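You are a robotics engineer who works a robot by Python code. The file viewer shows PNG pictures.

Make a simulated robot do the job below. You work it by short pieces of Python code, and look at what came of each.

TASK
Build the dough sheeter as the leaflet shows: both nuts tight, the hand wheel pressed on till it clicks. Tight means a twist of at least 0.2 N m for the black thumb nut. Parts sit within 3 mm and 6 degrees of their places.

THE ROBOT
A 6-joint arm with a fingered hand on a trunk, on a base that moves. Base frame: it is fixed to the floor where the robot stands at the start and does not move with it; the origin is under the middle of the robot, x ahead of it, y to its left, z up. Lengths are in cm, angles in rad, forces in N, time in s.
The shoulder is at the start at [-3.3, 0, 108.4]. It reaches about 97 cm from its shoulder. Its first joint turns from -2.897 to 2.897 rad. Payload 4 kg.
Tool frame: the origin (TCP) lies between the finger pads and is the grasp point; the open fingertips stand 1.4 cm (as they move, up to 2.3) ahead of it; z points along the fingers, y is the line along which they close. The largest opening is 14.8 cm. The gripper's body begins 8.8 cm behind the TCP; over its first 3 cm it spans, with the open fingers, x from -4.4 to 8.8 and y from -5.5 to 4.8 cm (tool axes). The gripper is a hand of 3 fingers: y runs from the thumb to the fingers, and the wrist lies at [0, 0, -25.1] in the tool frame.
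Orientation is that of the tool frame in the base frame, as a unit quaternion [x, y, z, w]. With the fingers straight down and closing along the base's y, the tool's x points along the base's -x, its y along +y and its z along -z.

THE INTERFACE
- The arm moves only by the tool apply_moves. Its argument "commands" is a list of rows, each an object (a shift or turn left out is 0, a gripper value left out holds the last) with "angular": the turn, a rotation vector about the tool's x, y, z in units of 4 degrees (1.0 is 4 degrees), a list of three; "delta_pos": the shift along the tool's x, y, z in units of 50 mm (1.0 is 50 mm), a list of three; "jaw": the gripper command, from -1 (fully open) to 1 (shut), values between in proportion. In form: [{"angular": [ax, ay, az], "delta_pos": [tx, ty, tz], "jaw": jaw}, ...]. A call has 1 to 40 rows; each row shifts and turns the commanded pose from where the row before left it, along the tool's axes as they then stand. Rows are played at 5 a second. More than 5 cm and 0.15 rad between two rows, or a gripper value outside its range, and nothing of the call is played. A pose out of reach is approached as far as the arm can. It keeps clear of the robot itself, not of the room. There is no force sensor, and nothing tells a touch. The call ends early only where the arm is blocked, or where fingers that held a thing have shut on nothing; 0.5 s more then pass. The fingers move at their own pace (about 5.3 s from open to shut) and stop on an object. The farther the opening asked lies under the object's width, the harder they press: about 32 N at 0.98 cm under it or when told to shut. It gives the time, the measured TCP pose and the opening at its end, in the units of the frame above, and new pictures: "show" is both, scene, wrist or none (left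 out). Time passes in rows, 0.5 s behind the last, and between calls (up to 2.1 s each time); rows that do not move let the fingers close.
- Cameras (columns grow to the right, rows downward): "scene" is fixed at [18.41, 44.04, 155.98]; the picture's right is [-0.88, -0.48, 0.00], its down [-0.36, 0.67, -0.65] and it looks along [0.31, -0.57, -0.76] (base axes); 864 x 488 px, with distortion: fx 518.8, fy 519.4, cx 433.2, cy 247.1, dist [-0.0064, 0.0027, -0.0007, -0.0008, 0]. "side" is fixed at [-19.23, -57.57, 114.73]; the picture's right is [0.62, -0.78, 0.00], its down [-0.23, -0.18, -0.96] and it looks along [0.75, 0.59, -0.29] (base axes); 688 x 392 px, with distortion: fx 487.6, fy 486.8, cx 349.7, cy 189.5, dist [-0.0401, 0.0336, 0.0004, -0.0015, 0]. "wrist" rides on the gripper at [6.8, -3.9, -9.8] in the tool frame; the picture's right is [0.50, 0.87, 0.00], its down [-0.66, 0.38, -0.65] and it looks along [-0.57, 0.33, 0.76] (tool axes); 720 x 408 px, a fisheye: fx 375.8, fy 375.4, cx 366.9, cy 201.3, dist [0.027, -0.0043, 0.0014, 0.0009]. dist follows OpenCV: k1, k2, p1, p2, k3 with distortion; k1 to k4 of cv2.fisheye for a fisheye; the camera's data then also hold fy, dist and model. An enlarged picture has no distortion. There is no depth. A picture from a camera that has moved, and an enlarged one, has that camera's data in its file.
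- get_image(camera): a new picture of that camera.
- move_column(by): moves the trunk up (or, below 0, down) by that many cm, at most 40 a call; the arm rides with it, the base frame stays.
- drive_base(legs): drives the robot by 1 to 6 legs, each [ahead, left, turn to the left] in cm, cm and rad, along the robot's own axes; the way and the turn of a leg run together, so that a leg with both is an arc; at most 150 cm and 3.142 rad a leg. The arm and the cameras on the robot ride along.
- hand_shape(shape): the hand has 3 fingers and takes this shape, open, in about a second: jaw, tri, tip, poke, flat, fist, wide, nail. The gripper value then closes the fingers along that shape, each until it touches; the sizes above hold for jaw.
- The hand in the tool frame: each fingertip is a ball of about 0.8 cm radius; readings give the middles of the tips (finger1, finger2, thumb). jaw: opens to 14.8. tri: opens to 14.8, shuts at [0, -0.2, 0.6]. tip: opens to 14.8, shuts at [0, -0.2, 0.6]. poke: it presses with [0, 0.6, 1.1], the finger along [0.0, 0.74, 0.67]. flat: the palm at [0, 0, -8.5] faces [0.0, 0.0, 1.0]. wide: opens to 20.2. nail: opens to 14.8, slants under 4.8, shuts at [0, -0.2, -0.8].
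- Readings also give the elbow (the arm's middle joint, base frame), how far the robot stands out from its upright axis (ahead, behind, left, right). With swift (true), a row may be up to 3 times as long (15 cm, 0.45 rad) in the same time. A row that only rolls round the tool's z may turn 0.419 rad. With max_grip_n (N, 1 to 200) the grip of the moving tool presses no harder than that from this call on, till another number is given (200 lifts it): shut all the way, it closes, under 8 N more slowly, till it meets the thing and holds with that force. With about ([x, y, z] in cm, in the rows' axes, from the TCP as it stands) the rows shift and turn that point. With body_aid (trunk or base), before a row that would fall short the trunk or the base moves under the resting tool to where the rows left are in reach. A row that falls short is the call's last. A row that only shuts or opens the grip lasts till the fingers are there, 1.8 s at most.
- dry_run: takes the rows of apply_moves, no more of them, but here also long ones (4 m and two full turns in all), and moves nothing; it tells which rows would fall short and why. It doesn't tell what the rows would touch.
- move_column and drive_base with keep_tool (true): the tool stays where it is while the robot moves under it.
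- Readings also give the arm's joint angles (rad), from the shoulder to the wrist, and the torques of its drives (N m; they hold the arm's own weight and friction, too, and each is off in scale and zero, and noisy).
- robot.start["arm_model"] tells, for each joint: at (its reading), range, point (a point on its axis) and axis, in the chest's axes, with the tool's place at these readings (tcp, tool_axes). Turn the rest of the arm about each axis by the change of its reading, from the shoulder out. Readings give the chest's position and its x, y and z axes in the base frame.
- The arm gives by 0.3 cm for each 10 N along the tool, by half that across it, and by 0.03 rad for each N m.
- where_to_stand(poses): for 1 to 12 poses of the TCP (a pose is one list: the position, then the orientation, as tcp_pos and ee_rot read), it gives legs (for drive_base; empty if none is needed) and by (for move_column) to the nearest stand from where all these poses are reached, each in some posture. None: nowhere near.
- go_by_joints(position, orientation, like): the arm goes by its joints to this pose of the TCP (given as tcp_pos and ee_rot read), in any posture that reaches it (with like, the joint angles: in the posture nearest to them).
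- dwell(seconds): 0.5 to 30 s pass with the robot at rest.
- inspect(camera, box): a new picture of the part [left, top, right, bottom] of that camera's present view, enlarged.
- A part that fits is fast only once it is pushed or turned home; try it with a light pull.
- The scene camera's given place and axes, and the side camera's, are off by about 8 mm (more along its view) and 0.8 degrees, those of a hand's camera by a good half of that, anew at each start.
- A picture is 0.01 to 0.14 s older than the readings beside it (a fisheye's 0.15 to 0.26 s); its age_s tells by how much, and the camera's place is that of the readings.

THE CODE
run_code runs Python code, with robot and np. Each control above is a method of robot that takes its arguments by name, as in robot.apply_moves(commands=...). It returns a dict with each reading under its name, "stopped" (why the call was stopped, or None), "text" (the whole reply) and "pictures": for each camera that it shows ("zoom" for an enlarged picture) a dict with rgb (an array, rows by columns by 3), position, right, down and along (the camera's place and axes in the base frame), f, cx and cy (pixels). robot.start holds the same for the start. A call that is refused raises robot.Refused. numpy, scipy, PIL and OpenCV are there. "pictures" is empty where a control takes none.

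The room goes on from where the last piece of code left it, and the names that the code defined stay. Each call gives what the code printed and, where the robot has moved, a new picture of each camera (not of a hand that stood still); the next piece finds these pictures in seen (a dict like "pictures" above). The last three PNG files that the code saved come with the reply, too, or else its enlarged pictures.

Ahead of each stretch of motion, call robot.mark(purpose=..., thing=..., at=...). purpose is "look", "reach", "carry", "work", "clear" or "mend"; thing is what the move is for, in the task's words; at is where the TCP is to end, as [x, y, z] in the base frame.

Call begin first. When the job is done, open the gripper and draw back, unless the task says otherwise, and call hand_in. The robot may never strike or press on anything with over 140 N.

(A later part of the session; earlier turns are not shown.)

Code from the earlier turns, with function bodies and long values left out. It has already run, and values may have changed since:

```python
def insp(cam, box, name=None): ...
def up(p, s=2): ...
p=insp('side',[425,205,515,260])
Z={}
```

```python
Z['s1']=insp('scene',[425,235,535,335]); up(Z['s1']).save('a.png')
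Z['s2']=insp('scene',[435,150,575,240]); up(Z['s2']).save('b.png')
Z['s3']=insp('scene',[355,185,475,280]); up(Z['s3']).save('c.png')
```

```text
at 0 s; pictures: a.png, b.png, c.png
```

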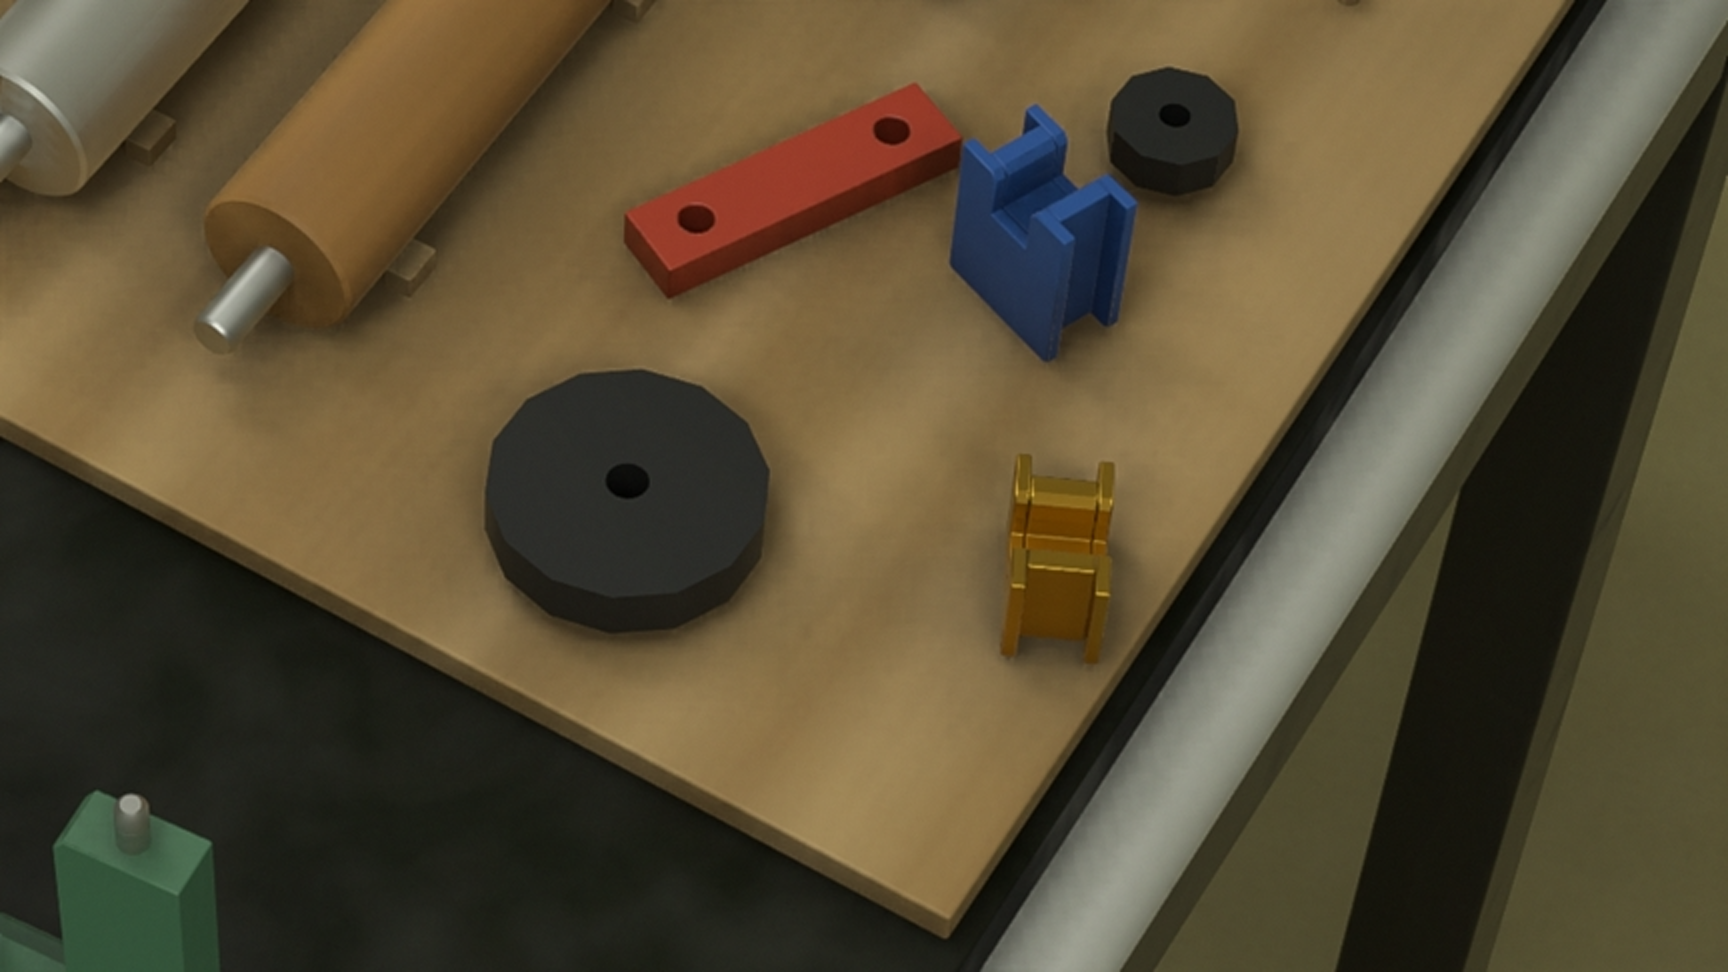

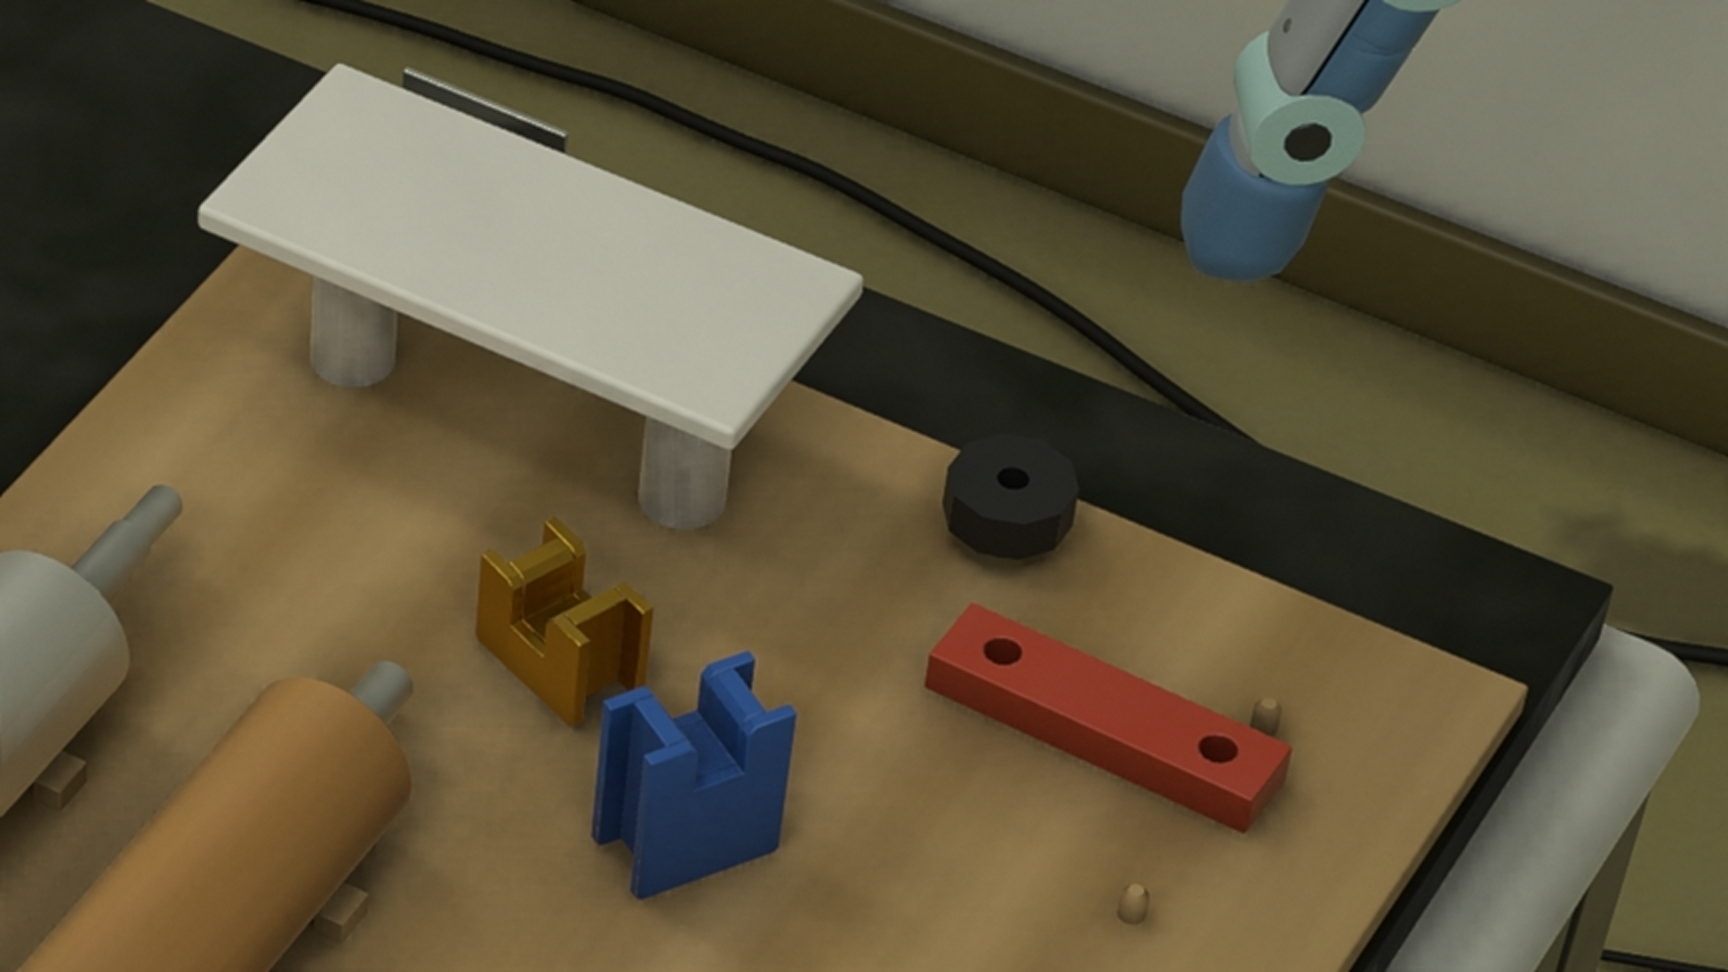

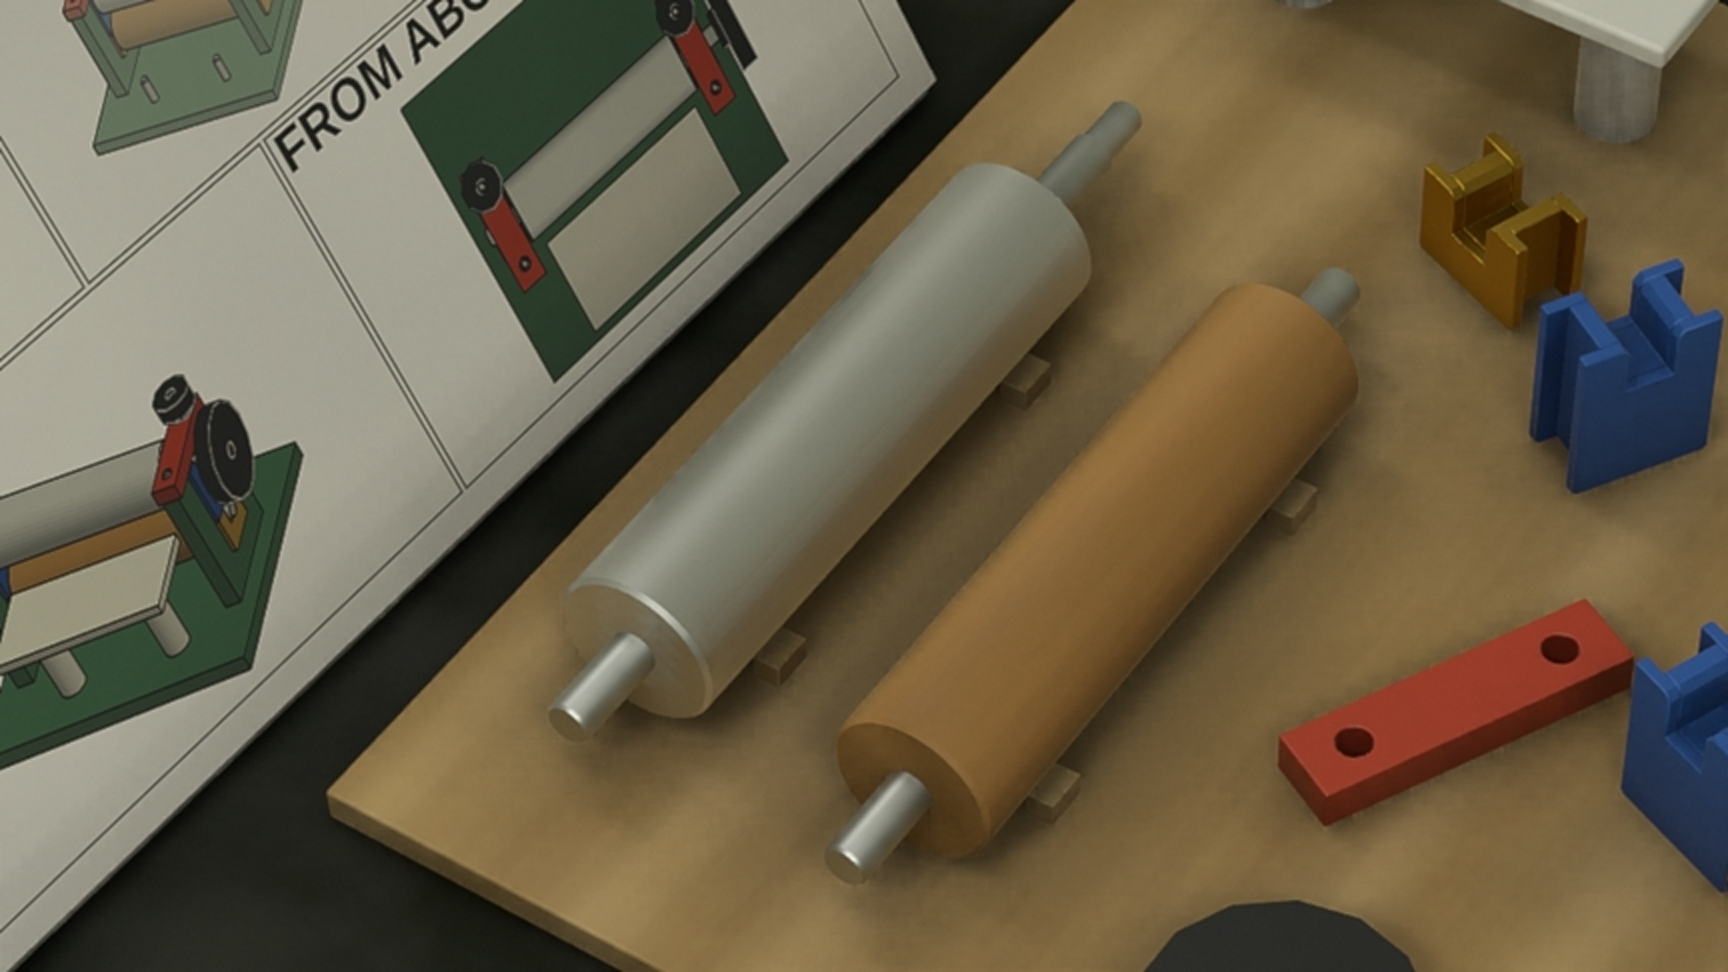

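```python
Z['w1']=insp('wrist',[275,60,465,220]); up(Z['w1']).save('a.png')
Z['w2']=insp('wrist',[130,15,290,185]); up(Z['w2']).save('b.png')
Z['w3']=insp('wrist',[190,140,370,280]); up(Z['w3']).save('c.png')
for k in Z: print(k,Z[k]['rgb'].shape,Z[k]['f'],Z[k]['cx'],Z[k]['cy'],Z[k]['along'])
```

```text
sb (486, 864, 3) 1482.0 612.5 -122.4 [ 0.3089 -0.5675 -0.7633]
db (389, 688, 3) 1794.9 619.5 72.2 [ 0.7501  0.5929 -0.2929]
wb (720, 720, 3) 1237.7 -142.8 140.9 [ 0.5663  0.326  -0.757 ]
d1 (389, 688, 3) 2683.8 244.9 -333.8 [ 0.7501  0.5929 -0.2929]
d2 (389, 688, 3) 2187.9 -245.8 -362.5 [ 0.7501  0.5929 -0.2929]
d3 (389, 688, 3) 1746.5 -55.0 -105.7 [ 0.7501  0.5929 -0.2929]
s1 (486, 864, 3) 2524.1 203.8 58.8 [ 0.3089 -0.5675 -0.7633]
s2 (486, 864, 3) 2806.3 43.0 524.8 [ 0.3089 -0.5675 -0.7633]
s3 (486, 864, 3) 2658.9 525.1 317.9 [ 0.3089 -0.5675 -0.7633]
w1 (720, 720, 3) 1333.0 347.6 594.2 [ 0.5663  0.326  -0.757 ]
w2 (720, 720, 3) 1230.2 974.9 770.7 [ 0.5663  0.326  -0.757 ]
w3 (720, 720, 3) 1381.0 708.2 324.4 [ 0.5663  0.326  -0.757 ]
at 0 s; pictures: a.png, b.png, c.png
```

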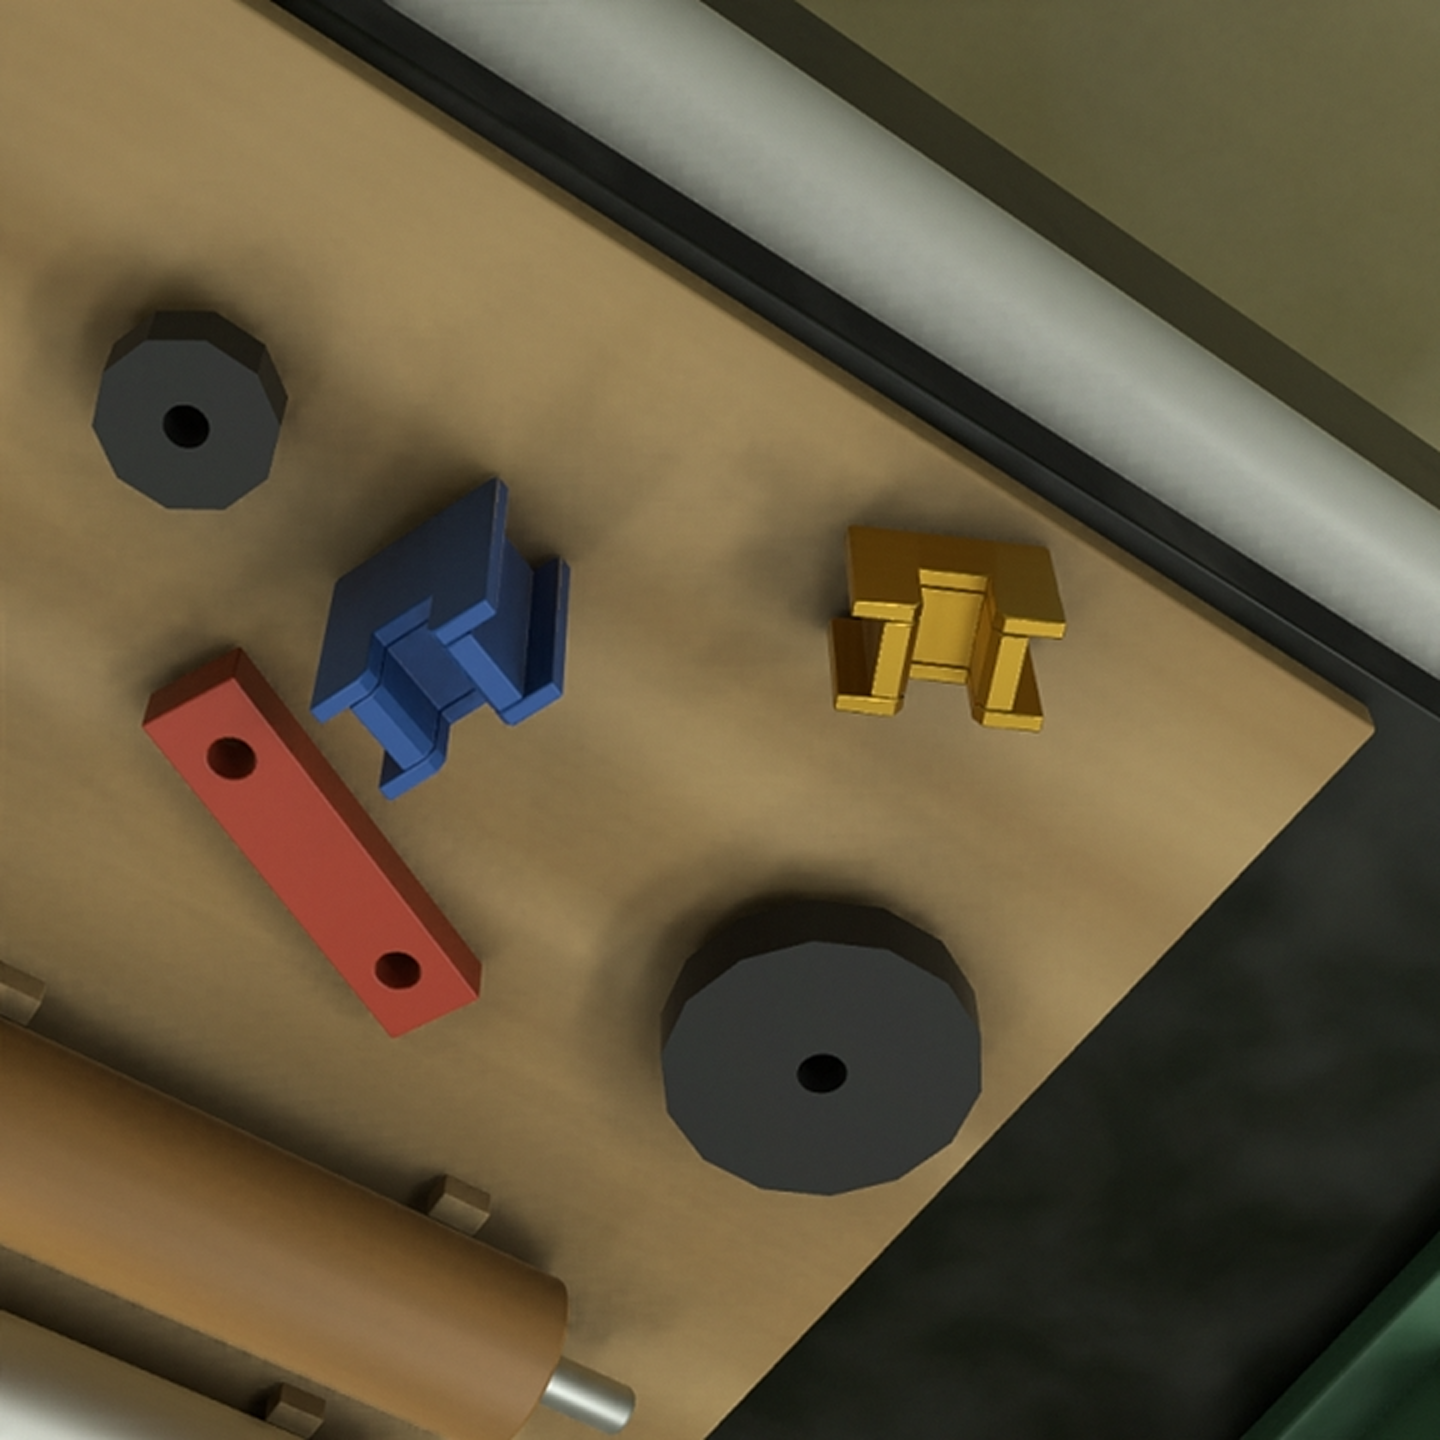

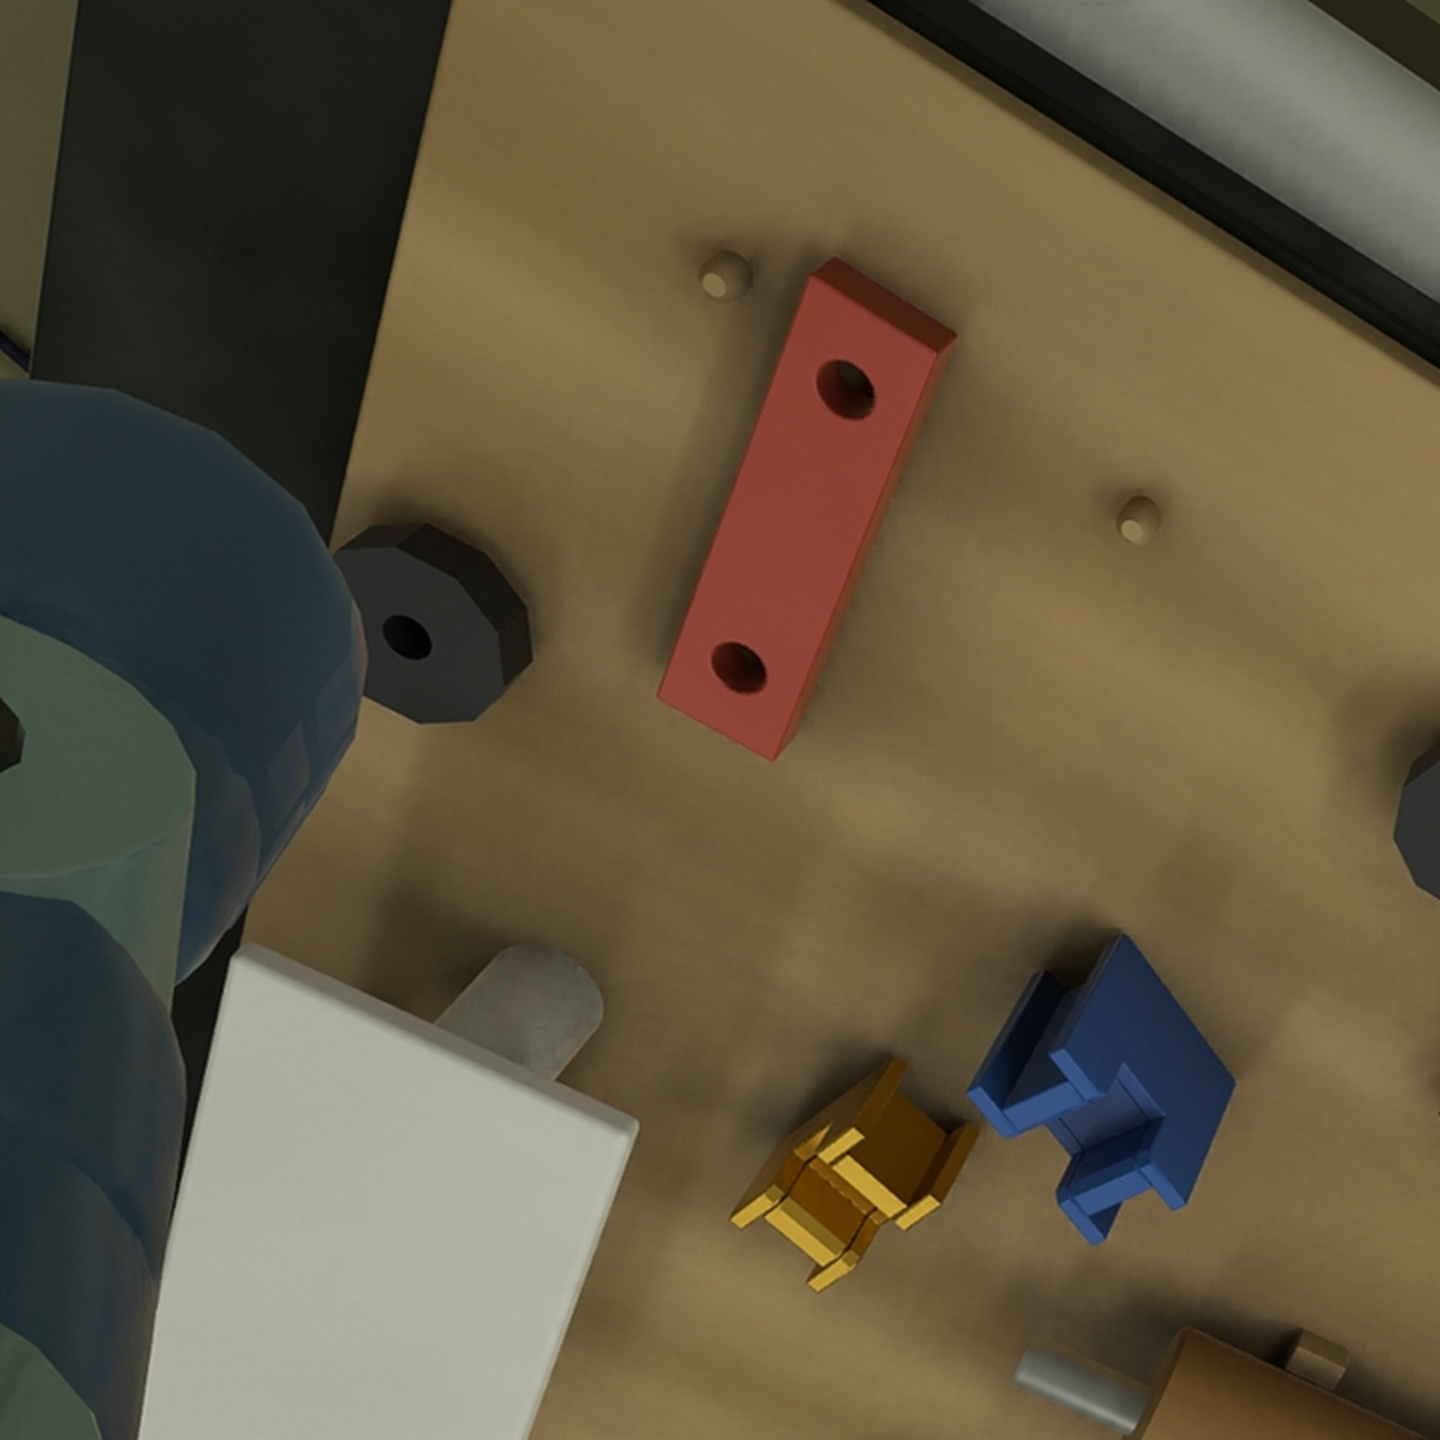

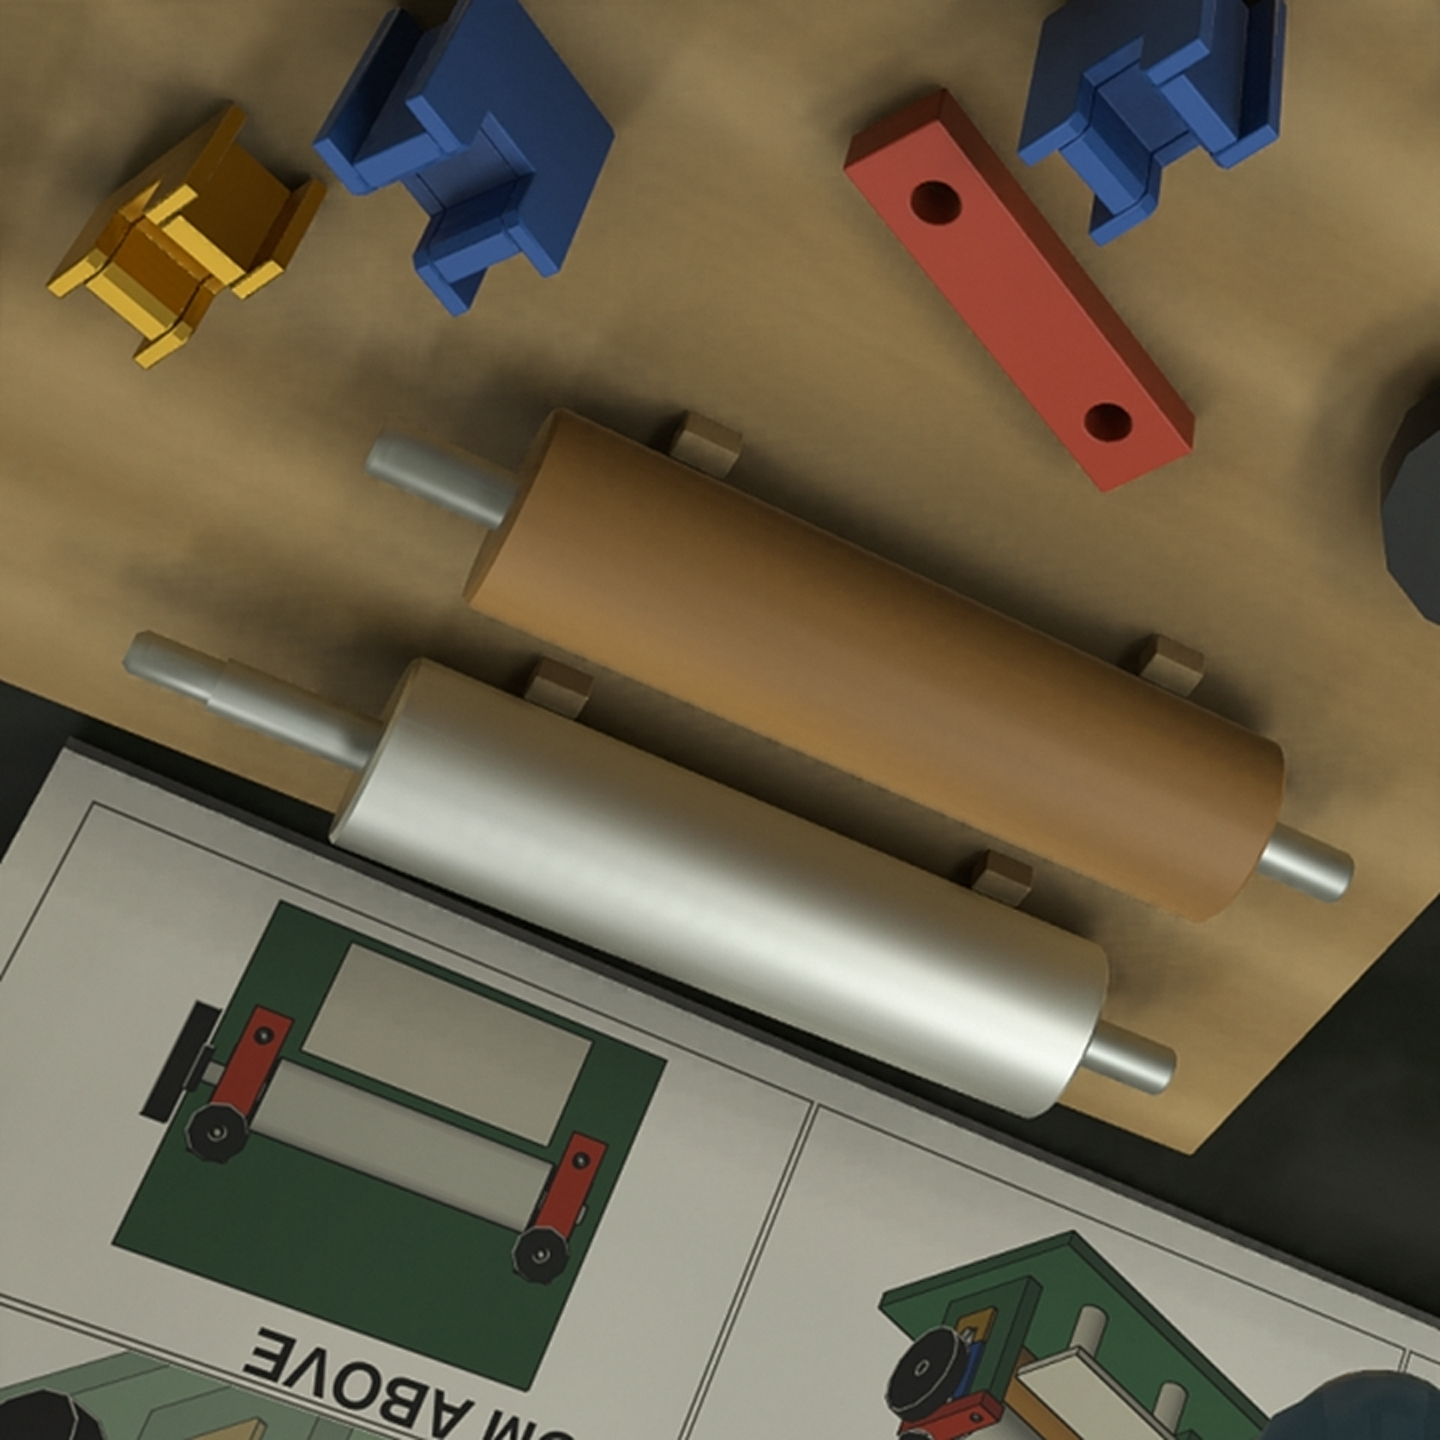

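```python
from scipy.spatial.transform import Rotation as Rot
from scipy.optimize import least_squares
np.set_printoptions(precision=3,suppress=True,linewidth=160)
S0=robot.start
print(S0['tcp_pos'],S0['ee_rot'],S0['joint angles'],S0['fingertips'])
print({k:{a:b for a,b in v.items() if a!='rgb'} for k,v in S0['pictures'].items()})
for k in Z: Z[k]['cam']={'s':'scene','d':'side','w':'wrist'}[k[0]]
CORR={'scene':np.zeros(6),'side':np.zeros(6),'wrist':np.zeros(6)}
def nomR(p):
    M=np.stack([p['right'],p['down'],p['along']],1); U,_,V=np.linalg.svd(M); return U@V
PC={}  # per pose corrections for wrist (id -> 6)
def campose(p,corr=None,pc=None):
    corr=corr or CORR; pc=PC if pc is None else pc
    if '_R' not in p: p['_R']=nomR(p)
    R=p['_R']; c=corr[p['cam']]
    pos=np.array(p['position'])+R@c[:3]; R2=R@Rot.from_rotvec(c[3:]).as_matrix()
    if p['cam']=='wrist' and p.get('pid') in pc:
        d=pc[p['pid']]; pos=pos+d[:3]; R2=Rot.from_rotvec(d[3:]).as_matrix()@R2
    return pos,R2
def proj(p,X,cp=None):
    pos,R=cp or campose(p)
    Y=(np.asarray(X,float)-pos)@R
    uv=np.stack([p['f']*Y[...,0]/Y[...,2]+p['cx'],p['f']*Y[...,1]/Y[...,2]+p['cy']],-1)
    return (uv+0.5)*2-0.5
def ray(p,uv):
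    pos,R=campose(p); u=(np.array(uv,float)+0.5)/2-0.5
    d=R@np.array([(u[0]-p['cx'])/p['f'],(u[1]-p['cy'])/p['f'],1]); return pos,d/np.linalg.norm(d)
def tri(obs):
    A=np.zeros((3,3));b=np.zeros(3);rs=[]
    for k,uv in obs.items():
        o,d=ray(Z[k],uv);M=np.eye(3)-np.outer(d,d);A+=M;b+=M@o;rs.append((M,o))
    X=np.linalg.solve(A,b); return X,max(np.linalg.norm(M@(X-o)) for M,o in rs)
def onz(k,uv,z):
    o,d=ray(Z[k],uv); return o+d*(z-o[2])/d[2]
for k in Z:
    if k[0]=='w': Z[k]['pid']=0
OBS={
'studR':dict(sb=(915,70),db=(940,168),wb=(370,1013)),
'pinR':dict(sb=(1063,159),db=(824,253),wb=(519,827)),
'studL':dict(sb=(585,530),db=(540,71),wb=(972,1208)),
'pinL':dict(sb=(749,634),db=(420,147),wb=(1129,1047)),
'tpR':dict(sb=(1089,434),db=(654,499),wb=(673,519)),
'tpL':dict(sb=(947,667),db=(455,434),wb=(957,639)),
'cFR':dict(sb=(815,144),db=(1132,474),wb=(53,721)),
'cNR':dict(sb=(1280,358),db=(731,673),wb=(526,240)),
'cNL':dict(sb=(943,946),db=(236,493),wb=(1220,559)),
'cFL':dict(sb=(434,665),db=(654,335),wb=(692,949)),
'wheel':dict(s1=(627,481),d1=(493,172),w1=(822,1073)),
'nut1':dict(s1=(1174,115),d1=(1039,594),w1=(186,426)),
'nut2':dict(s2=(1012,478),d2=(899,479),w2=(407,637)),
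'b1A':dict(s1=(696,218),d1=(925,291),w1=(397,970),w3=(1108,422),s3=(1354,742)),
'b1B':dict(s1=(891,130),d1=(1061,428),w1=(231,758),w3=(936,202),s3=(1559,649)),
'b2A':dict(s2=(1002,651),d2=(610,461),w2=(739,667)),
'b2B':dict(s2=(1218,748),d2=(454,583),w2=(845,389)),
'peg1':dict(s2=(1135,889),d2=(227,509),w2=(1133,527)),
'peg2':dict(s2=(1268,703),d2=(559,655),w2=(714,283)),
'lf1':dict(s3=(401,109),w3=(528,1391)),
'lf2':dict(s3=(555,381),w3=(666,1061),d3=(568,187)),
'lf3':dict(s3=(789,160),w3=(280,901),d3=(821,272)),
'lf4':dict(w3=(112,1243),d3=(902,35)),
}
LEVEL=[['studR','studL'],['pinR','pinL'],['tpR','tpL'],['cFR','cNR','cNL','cFL'],['nut1','nut2'],['b1A','b1B','b2A','b2B'],['peg1','peg2']]
def bundle(verbose=True,spos=0.03,srot=0.001):
    names=list(OBS); X0=np.array([tri(OBS[n])[0] for n in names])
    pids=sorted({Z[k]['pid'] for n in names for k in OBS[n] if Z[k]['cam']=='wrist'})
    keys=sorted({k for n in names for k in OBS[n]})
    idx={k:[i for i,n in enumerate(names) if k in OBS[n]] for k in keys}
    uv={k:np.array([OBS[names[i]][k] for i in idx[k]],float) for k in keys}
    def un(x):
        c={'scene':x[0:6],'side':x[6:12],'wrist':x[12:18]}
        pc={q:x[18+6*i:24+6*i] for i,q in enumerate(pids)}
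        return c,pc,x[18+6*len(pids):].reshape(-1,3)
    def res(x):
        c,pc,X=un(x); r=[]
        for k in keys: r+=list(((proj(Z[k],X[idx[k]],campose(Z[k],c,pc))-uv[k])/1.5).ravel())
        for n,s in (('scene',1),('side',1),('wrist',0.55)):
            r+=list(c[n][:3]/np.array([.5,.5,.8])/s)+list(c[n][3:]/0.009/s)
        for q in pids: r+=list(pc[q][:3]/spos)+list(pc[q][3:]/srot)
        for g in LEVEL:
            zs=np.array([X[names.index(n),2] for n in g]); r+=list((zs-zs.mean())/0.02)
        return np.array(r)
    x0=np.concatenate([CORR['scene'],CORR['side'],CORR['wrist'],np.zeros(6*len(pids)),X0.ravel()])
    s=least_squares(res,x0,loss='soft_l1',f_scale=2,x_scale='jac')
    c,pc,X=un(s.x); CORR.update(c); PC.clear(); PC.update(pc)
    global PT; PT=dict(zip(names,X))
    cov=np.linalg.inv(s.jac.T@s.jac); sd=np.sqrt(np.diag(cov)); _,_,SX=un(sd)
    print('cost',s.cost,len(s.fun)-len(s.x)); 
    for i,n in enumerate(c): print(n,c[n][:3],np.degrees(c[n][3:]),'sd',sd[6*i:6*i+3],np.degrees(sd[6*i+3:6*i+6]))
    if verbose:
        for q in pids: print('pose',q,pc[q][:3],np.degrees(pc[q][3:]))
        for i,n in enumerate(names): print(n,X[i],SX[i],{k:np.round(proj(Z[k],X[i])-OBS[n][k],1).tolist() for k in OBS[n]})
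bundle()
```

```text
[27.14, -21.35, 102.9] [0.001, 1.0, 0.0, 0.0] [0.67, -0.042, 0.0, 2.115, 0.126, 0.942, -2.309] [[7.09, 4.11, 0.6], [-7.11, 4.06, 0.6], [-0.1, -8.21, 0.6]]
{'scene': {'position': array([ 18.41,  44.04, 155.98]), 'right': array([-0.878, -0.478,  0.   ]), 'down': array([-0.365,  0.67 , -0.646]), 'along': array([ 0.309, -0.568, -0.763]), 'f': 518.8, 'cx': 433.2, 'cy': 247.1, 'fy': 519.4, 'dist': array([-0.006,  0.003, -0.001, -0.001,  0.   ]), 'model': 'radial', 'age_s': 0.065}, 'wrist': {'position': array([ 20.36, -25.28, 112.64]), 'right': array([-0.5  ,  0.866, -0.001]), 'down': array([0.655, 0.379, 0.653]), 'along': array([ 0.566,  0.326, -0.757]), 'f': 375.8, 'cx': 366.9, 'cy': 201.3, 'fy': 375.4, 'dist': array([ 0.027, -0.004,  0.001,  0.001]), 'model': 'fisheye', 'age_s': 0.227}, 'side': {'position': array([-19.23, -57.57, 114.73]), 'right': array([ 0.62 , -0.784,  0.   ]), 'down': array([-0.23 , -0.182, -0.956]), 'along': array([ 0.75 ,  0.593, -0.293]), 'f': 487.6, 'cx': 349.7, 'cy': 189.5, 'fy': 486.8, 'dist': array([-0.04 ,  0.034,  0.   , -0.002,  0.   ]), 'model': 'radial', 'age_s': 0.09}}
cost 11.53829133929408 91
scene [-0.132  0.183  0.36 ] [ 0.514 -0.59  -0.377] sd [0.397 0.335 0.632] [0.122 0.18  0.186]
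side [ 0.376 -0.642 -0.453] [ 0.048  0.342 -0.161] sd [0.313 0.316 0.523] [0.104 0.216 0.11 ]
wrist [ 0.093 -0.111  0.113] [-0.151  0.157  0.447] sd [0.238 0.244 0.332] [0.127 0.166 0.182]
pose 0 [-0.001  0.001 -0.001] [ 0.015  0.002 -0.007]
studR [50.023  6.388 86.027] [0.378 0.363 0.379] {'sb': [-0.1, 0.1], 'db': [1.2, -0.6], 'wb': [0.7, -0.5]}
pinR [45.267  6.257 84.836] [0.354 0.354 0.384] {'sb': [-0.7, -0.3], 'db': [0.2, -0.3], 'wb': [0.3, -0.8]}
studL [49.59  22.272 86.028] [0.391 0.45  0.38 ] {'sb': [0.3, 0.4], 'db': [0.4, 0.7], 'wb': [0.0, 0.6]}
pinL [44.81  22.148 84.832] [0.369 0.442 0.385] {'sb': [0.2, 0.0], 'db': [-0.1, -0.1], 'wb': [-0.0, 0.2]}
tpR [42.367 10.137 77.706] [0.35  0.371 0.422] {'sb': [0.5, 0.2], 'db': [0.1, 0.3], 'wb': [0.0, 0.6]}
tpL [42.137 18.09  77.709] [0.357 0.416 0.423] {'sb': [0.5, 0.5], 'db': [-0.3, 0.1], 'wb': [-0.6, 0.5]}
cFR [56.025  4.621 75.47 ] [0.421 0.37  0.438] {'sb': [0.4, -0.5], 'db': [-0.1, 0.8], 'wb': [0.3, 0.9]}
cNR [39.313  4.182 75.474] [0.333 0.338 0.437] {'sb': [-0.5, 0.4], 'db': [-0.8, -1.6], 'wb': [-1.0, -1.2]}
cNL [38.775 23.882 75.471] [0.353 0.448 0.437] {'sb': [-0.7, -1.1], 'db': [-0.0, 0.7], 'wb': [0.9, 0.0]}
cFL [55.513 24.363 75.477] [0.434 0.477 0.438] {'sb': [0.1, 0.6], 'db': [-0.6, -0.1], 'wb': [-1.1, -0.1]}
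wheel [43.729 -9.058 76.816] [0.346 0.297 0.427] {'s1': [-0.0, -0.3], 'd1': [0.1, 0.3], 'w1': [0.4, 0.2]}
nut1 [ 38.289 -23.025  76.604] [0.326 0.276 0.43 ] {'s1': [-0.3, -0.5], 'd1': [-0.3, 0.2], 'w1': [0.0, -0.0]}
nut2 [ 43.106 -37.813  76.603] [0.361 0.318 0.431] {'s2': [-0.2, 0.2], 'd2': [0.1, -0.3], 'w2': [-0.0, -0.2]}
b1A [ 45.819 -16.136  76.1  ] [0.358 0.289 0.432] {'s1': [-0.1, 0.2], 'd1': [0.5, -0.2], 'w1': [0.6, -0.5], 'w3': [0.0, 0.0], 's3': [-0.1, -0.3]}
b1B [ 43.366 -20.215  76.097] [0.347 0.283 0.432] {'s1': [-0.1, 0.1], 'd1': [0.2, -0.1], 'w1': [0.4, -0.4], 'w3': [-0.2, 0.5], 's3': [0.3, -0.1]}
b2A [ 41.474 -33.639  76.1  ] [0.349 0.302 0.433] {'s2': [-0.1, -0.1], 'd2': [-0.1, 0.0], 'w2': [-0.0, -0.1]}
b2B [ 36.729 -33.207  76.102] [0.328 0.294 0.433] {'s2': [-0.7, 0.1], 'd2': [0.3, -0.3], 'w2': [0.2, -0.6]}
peg1 [ 36.745 -29.203  75.805] [0.326 0.284 0.435] {'s2': [1.3, 1.0], 'd2': [-0.1, 0.2], 'w2': [-0.8, 1.3]}
peg2 [ 36.38  -35.148  75.806] [0.33  0.3   0.435] {'s2': [0.2, -0.3], 'd2': [-0.3, 0.4], 'w2': [-0.1, 0.3]}
lf1 [ 68.115 -17.281  81.707] [0.489 0.338 0.41 ] {'s3': [0.1, 0.3], 'w3': [-0.2, 0.2]}
lf2 [ 64.747 -16.938  75.839] [0.472 0.332 0.442] {'s3': [-0.0, -0.2], 'w3': [-0.1, 0.1], 'd3': [-0.3, 0.3]}
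lf3 [ 63.91  -24.9    75.825] [0.471 0.33  0.443] {'s3': [-0.4, -0.4], 'w3': [-0.1, -0.6], 'd3': [-0.5, -0.2]}
lf4 [ 67.277 -25.249  81.702] [0.508 0.337 0.417] {'w3': [0.3, -0.2], 'd3': [0.4, -0.4]}
at 0 s; pictures: none, as the robot has not moved
```

```python
def zoom(key,cam,box,fn=None):
    p=insp(cam,[float(b) for b in box]); p['cam']=cam; p['pid']=PID; Z[key]=p
    if fn: up(p).save(fn)
    return p
PID=0
zoom('dh0','side',[255,10,435,175],'a.png')
zoom('sh0','scene',[520,70,700,215],'b.png')
zoom('dh1','side',[265,110,425,172],'c.png')
```

```text
at 0 s; pictures: a.png, b.png, c.png
```

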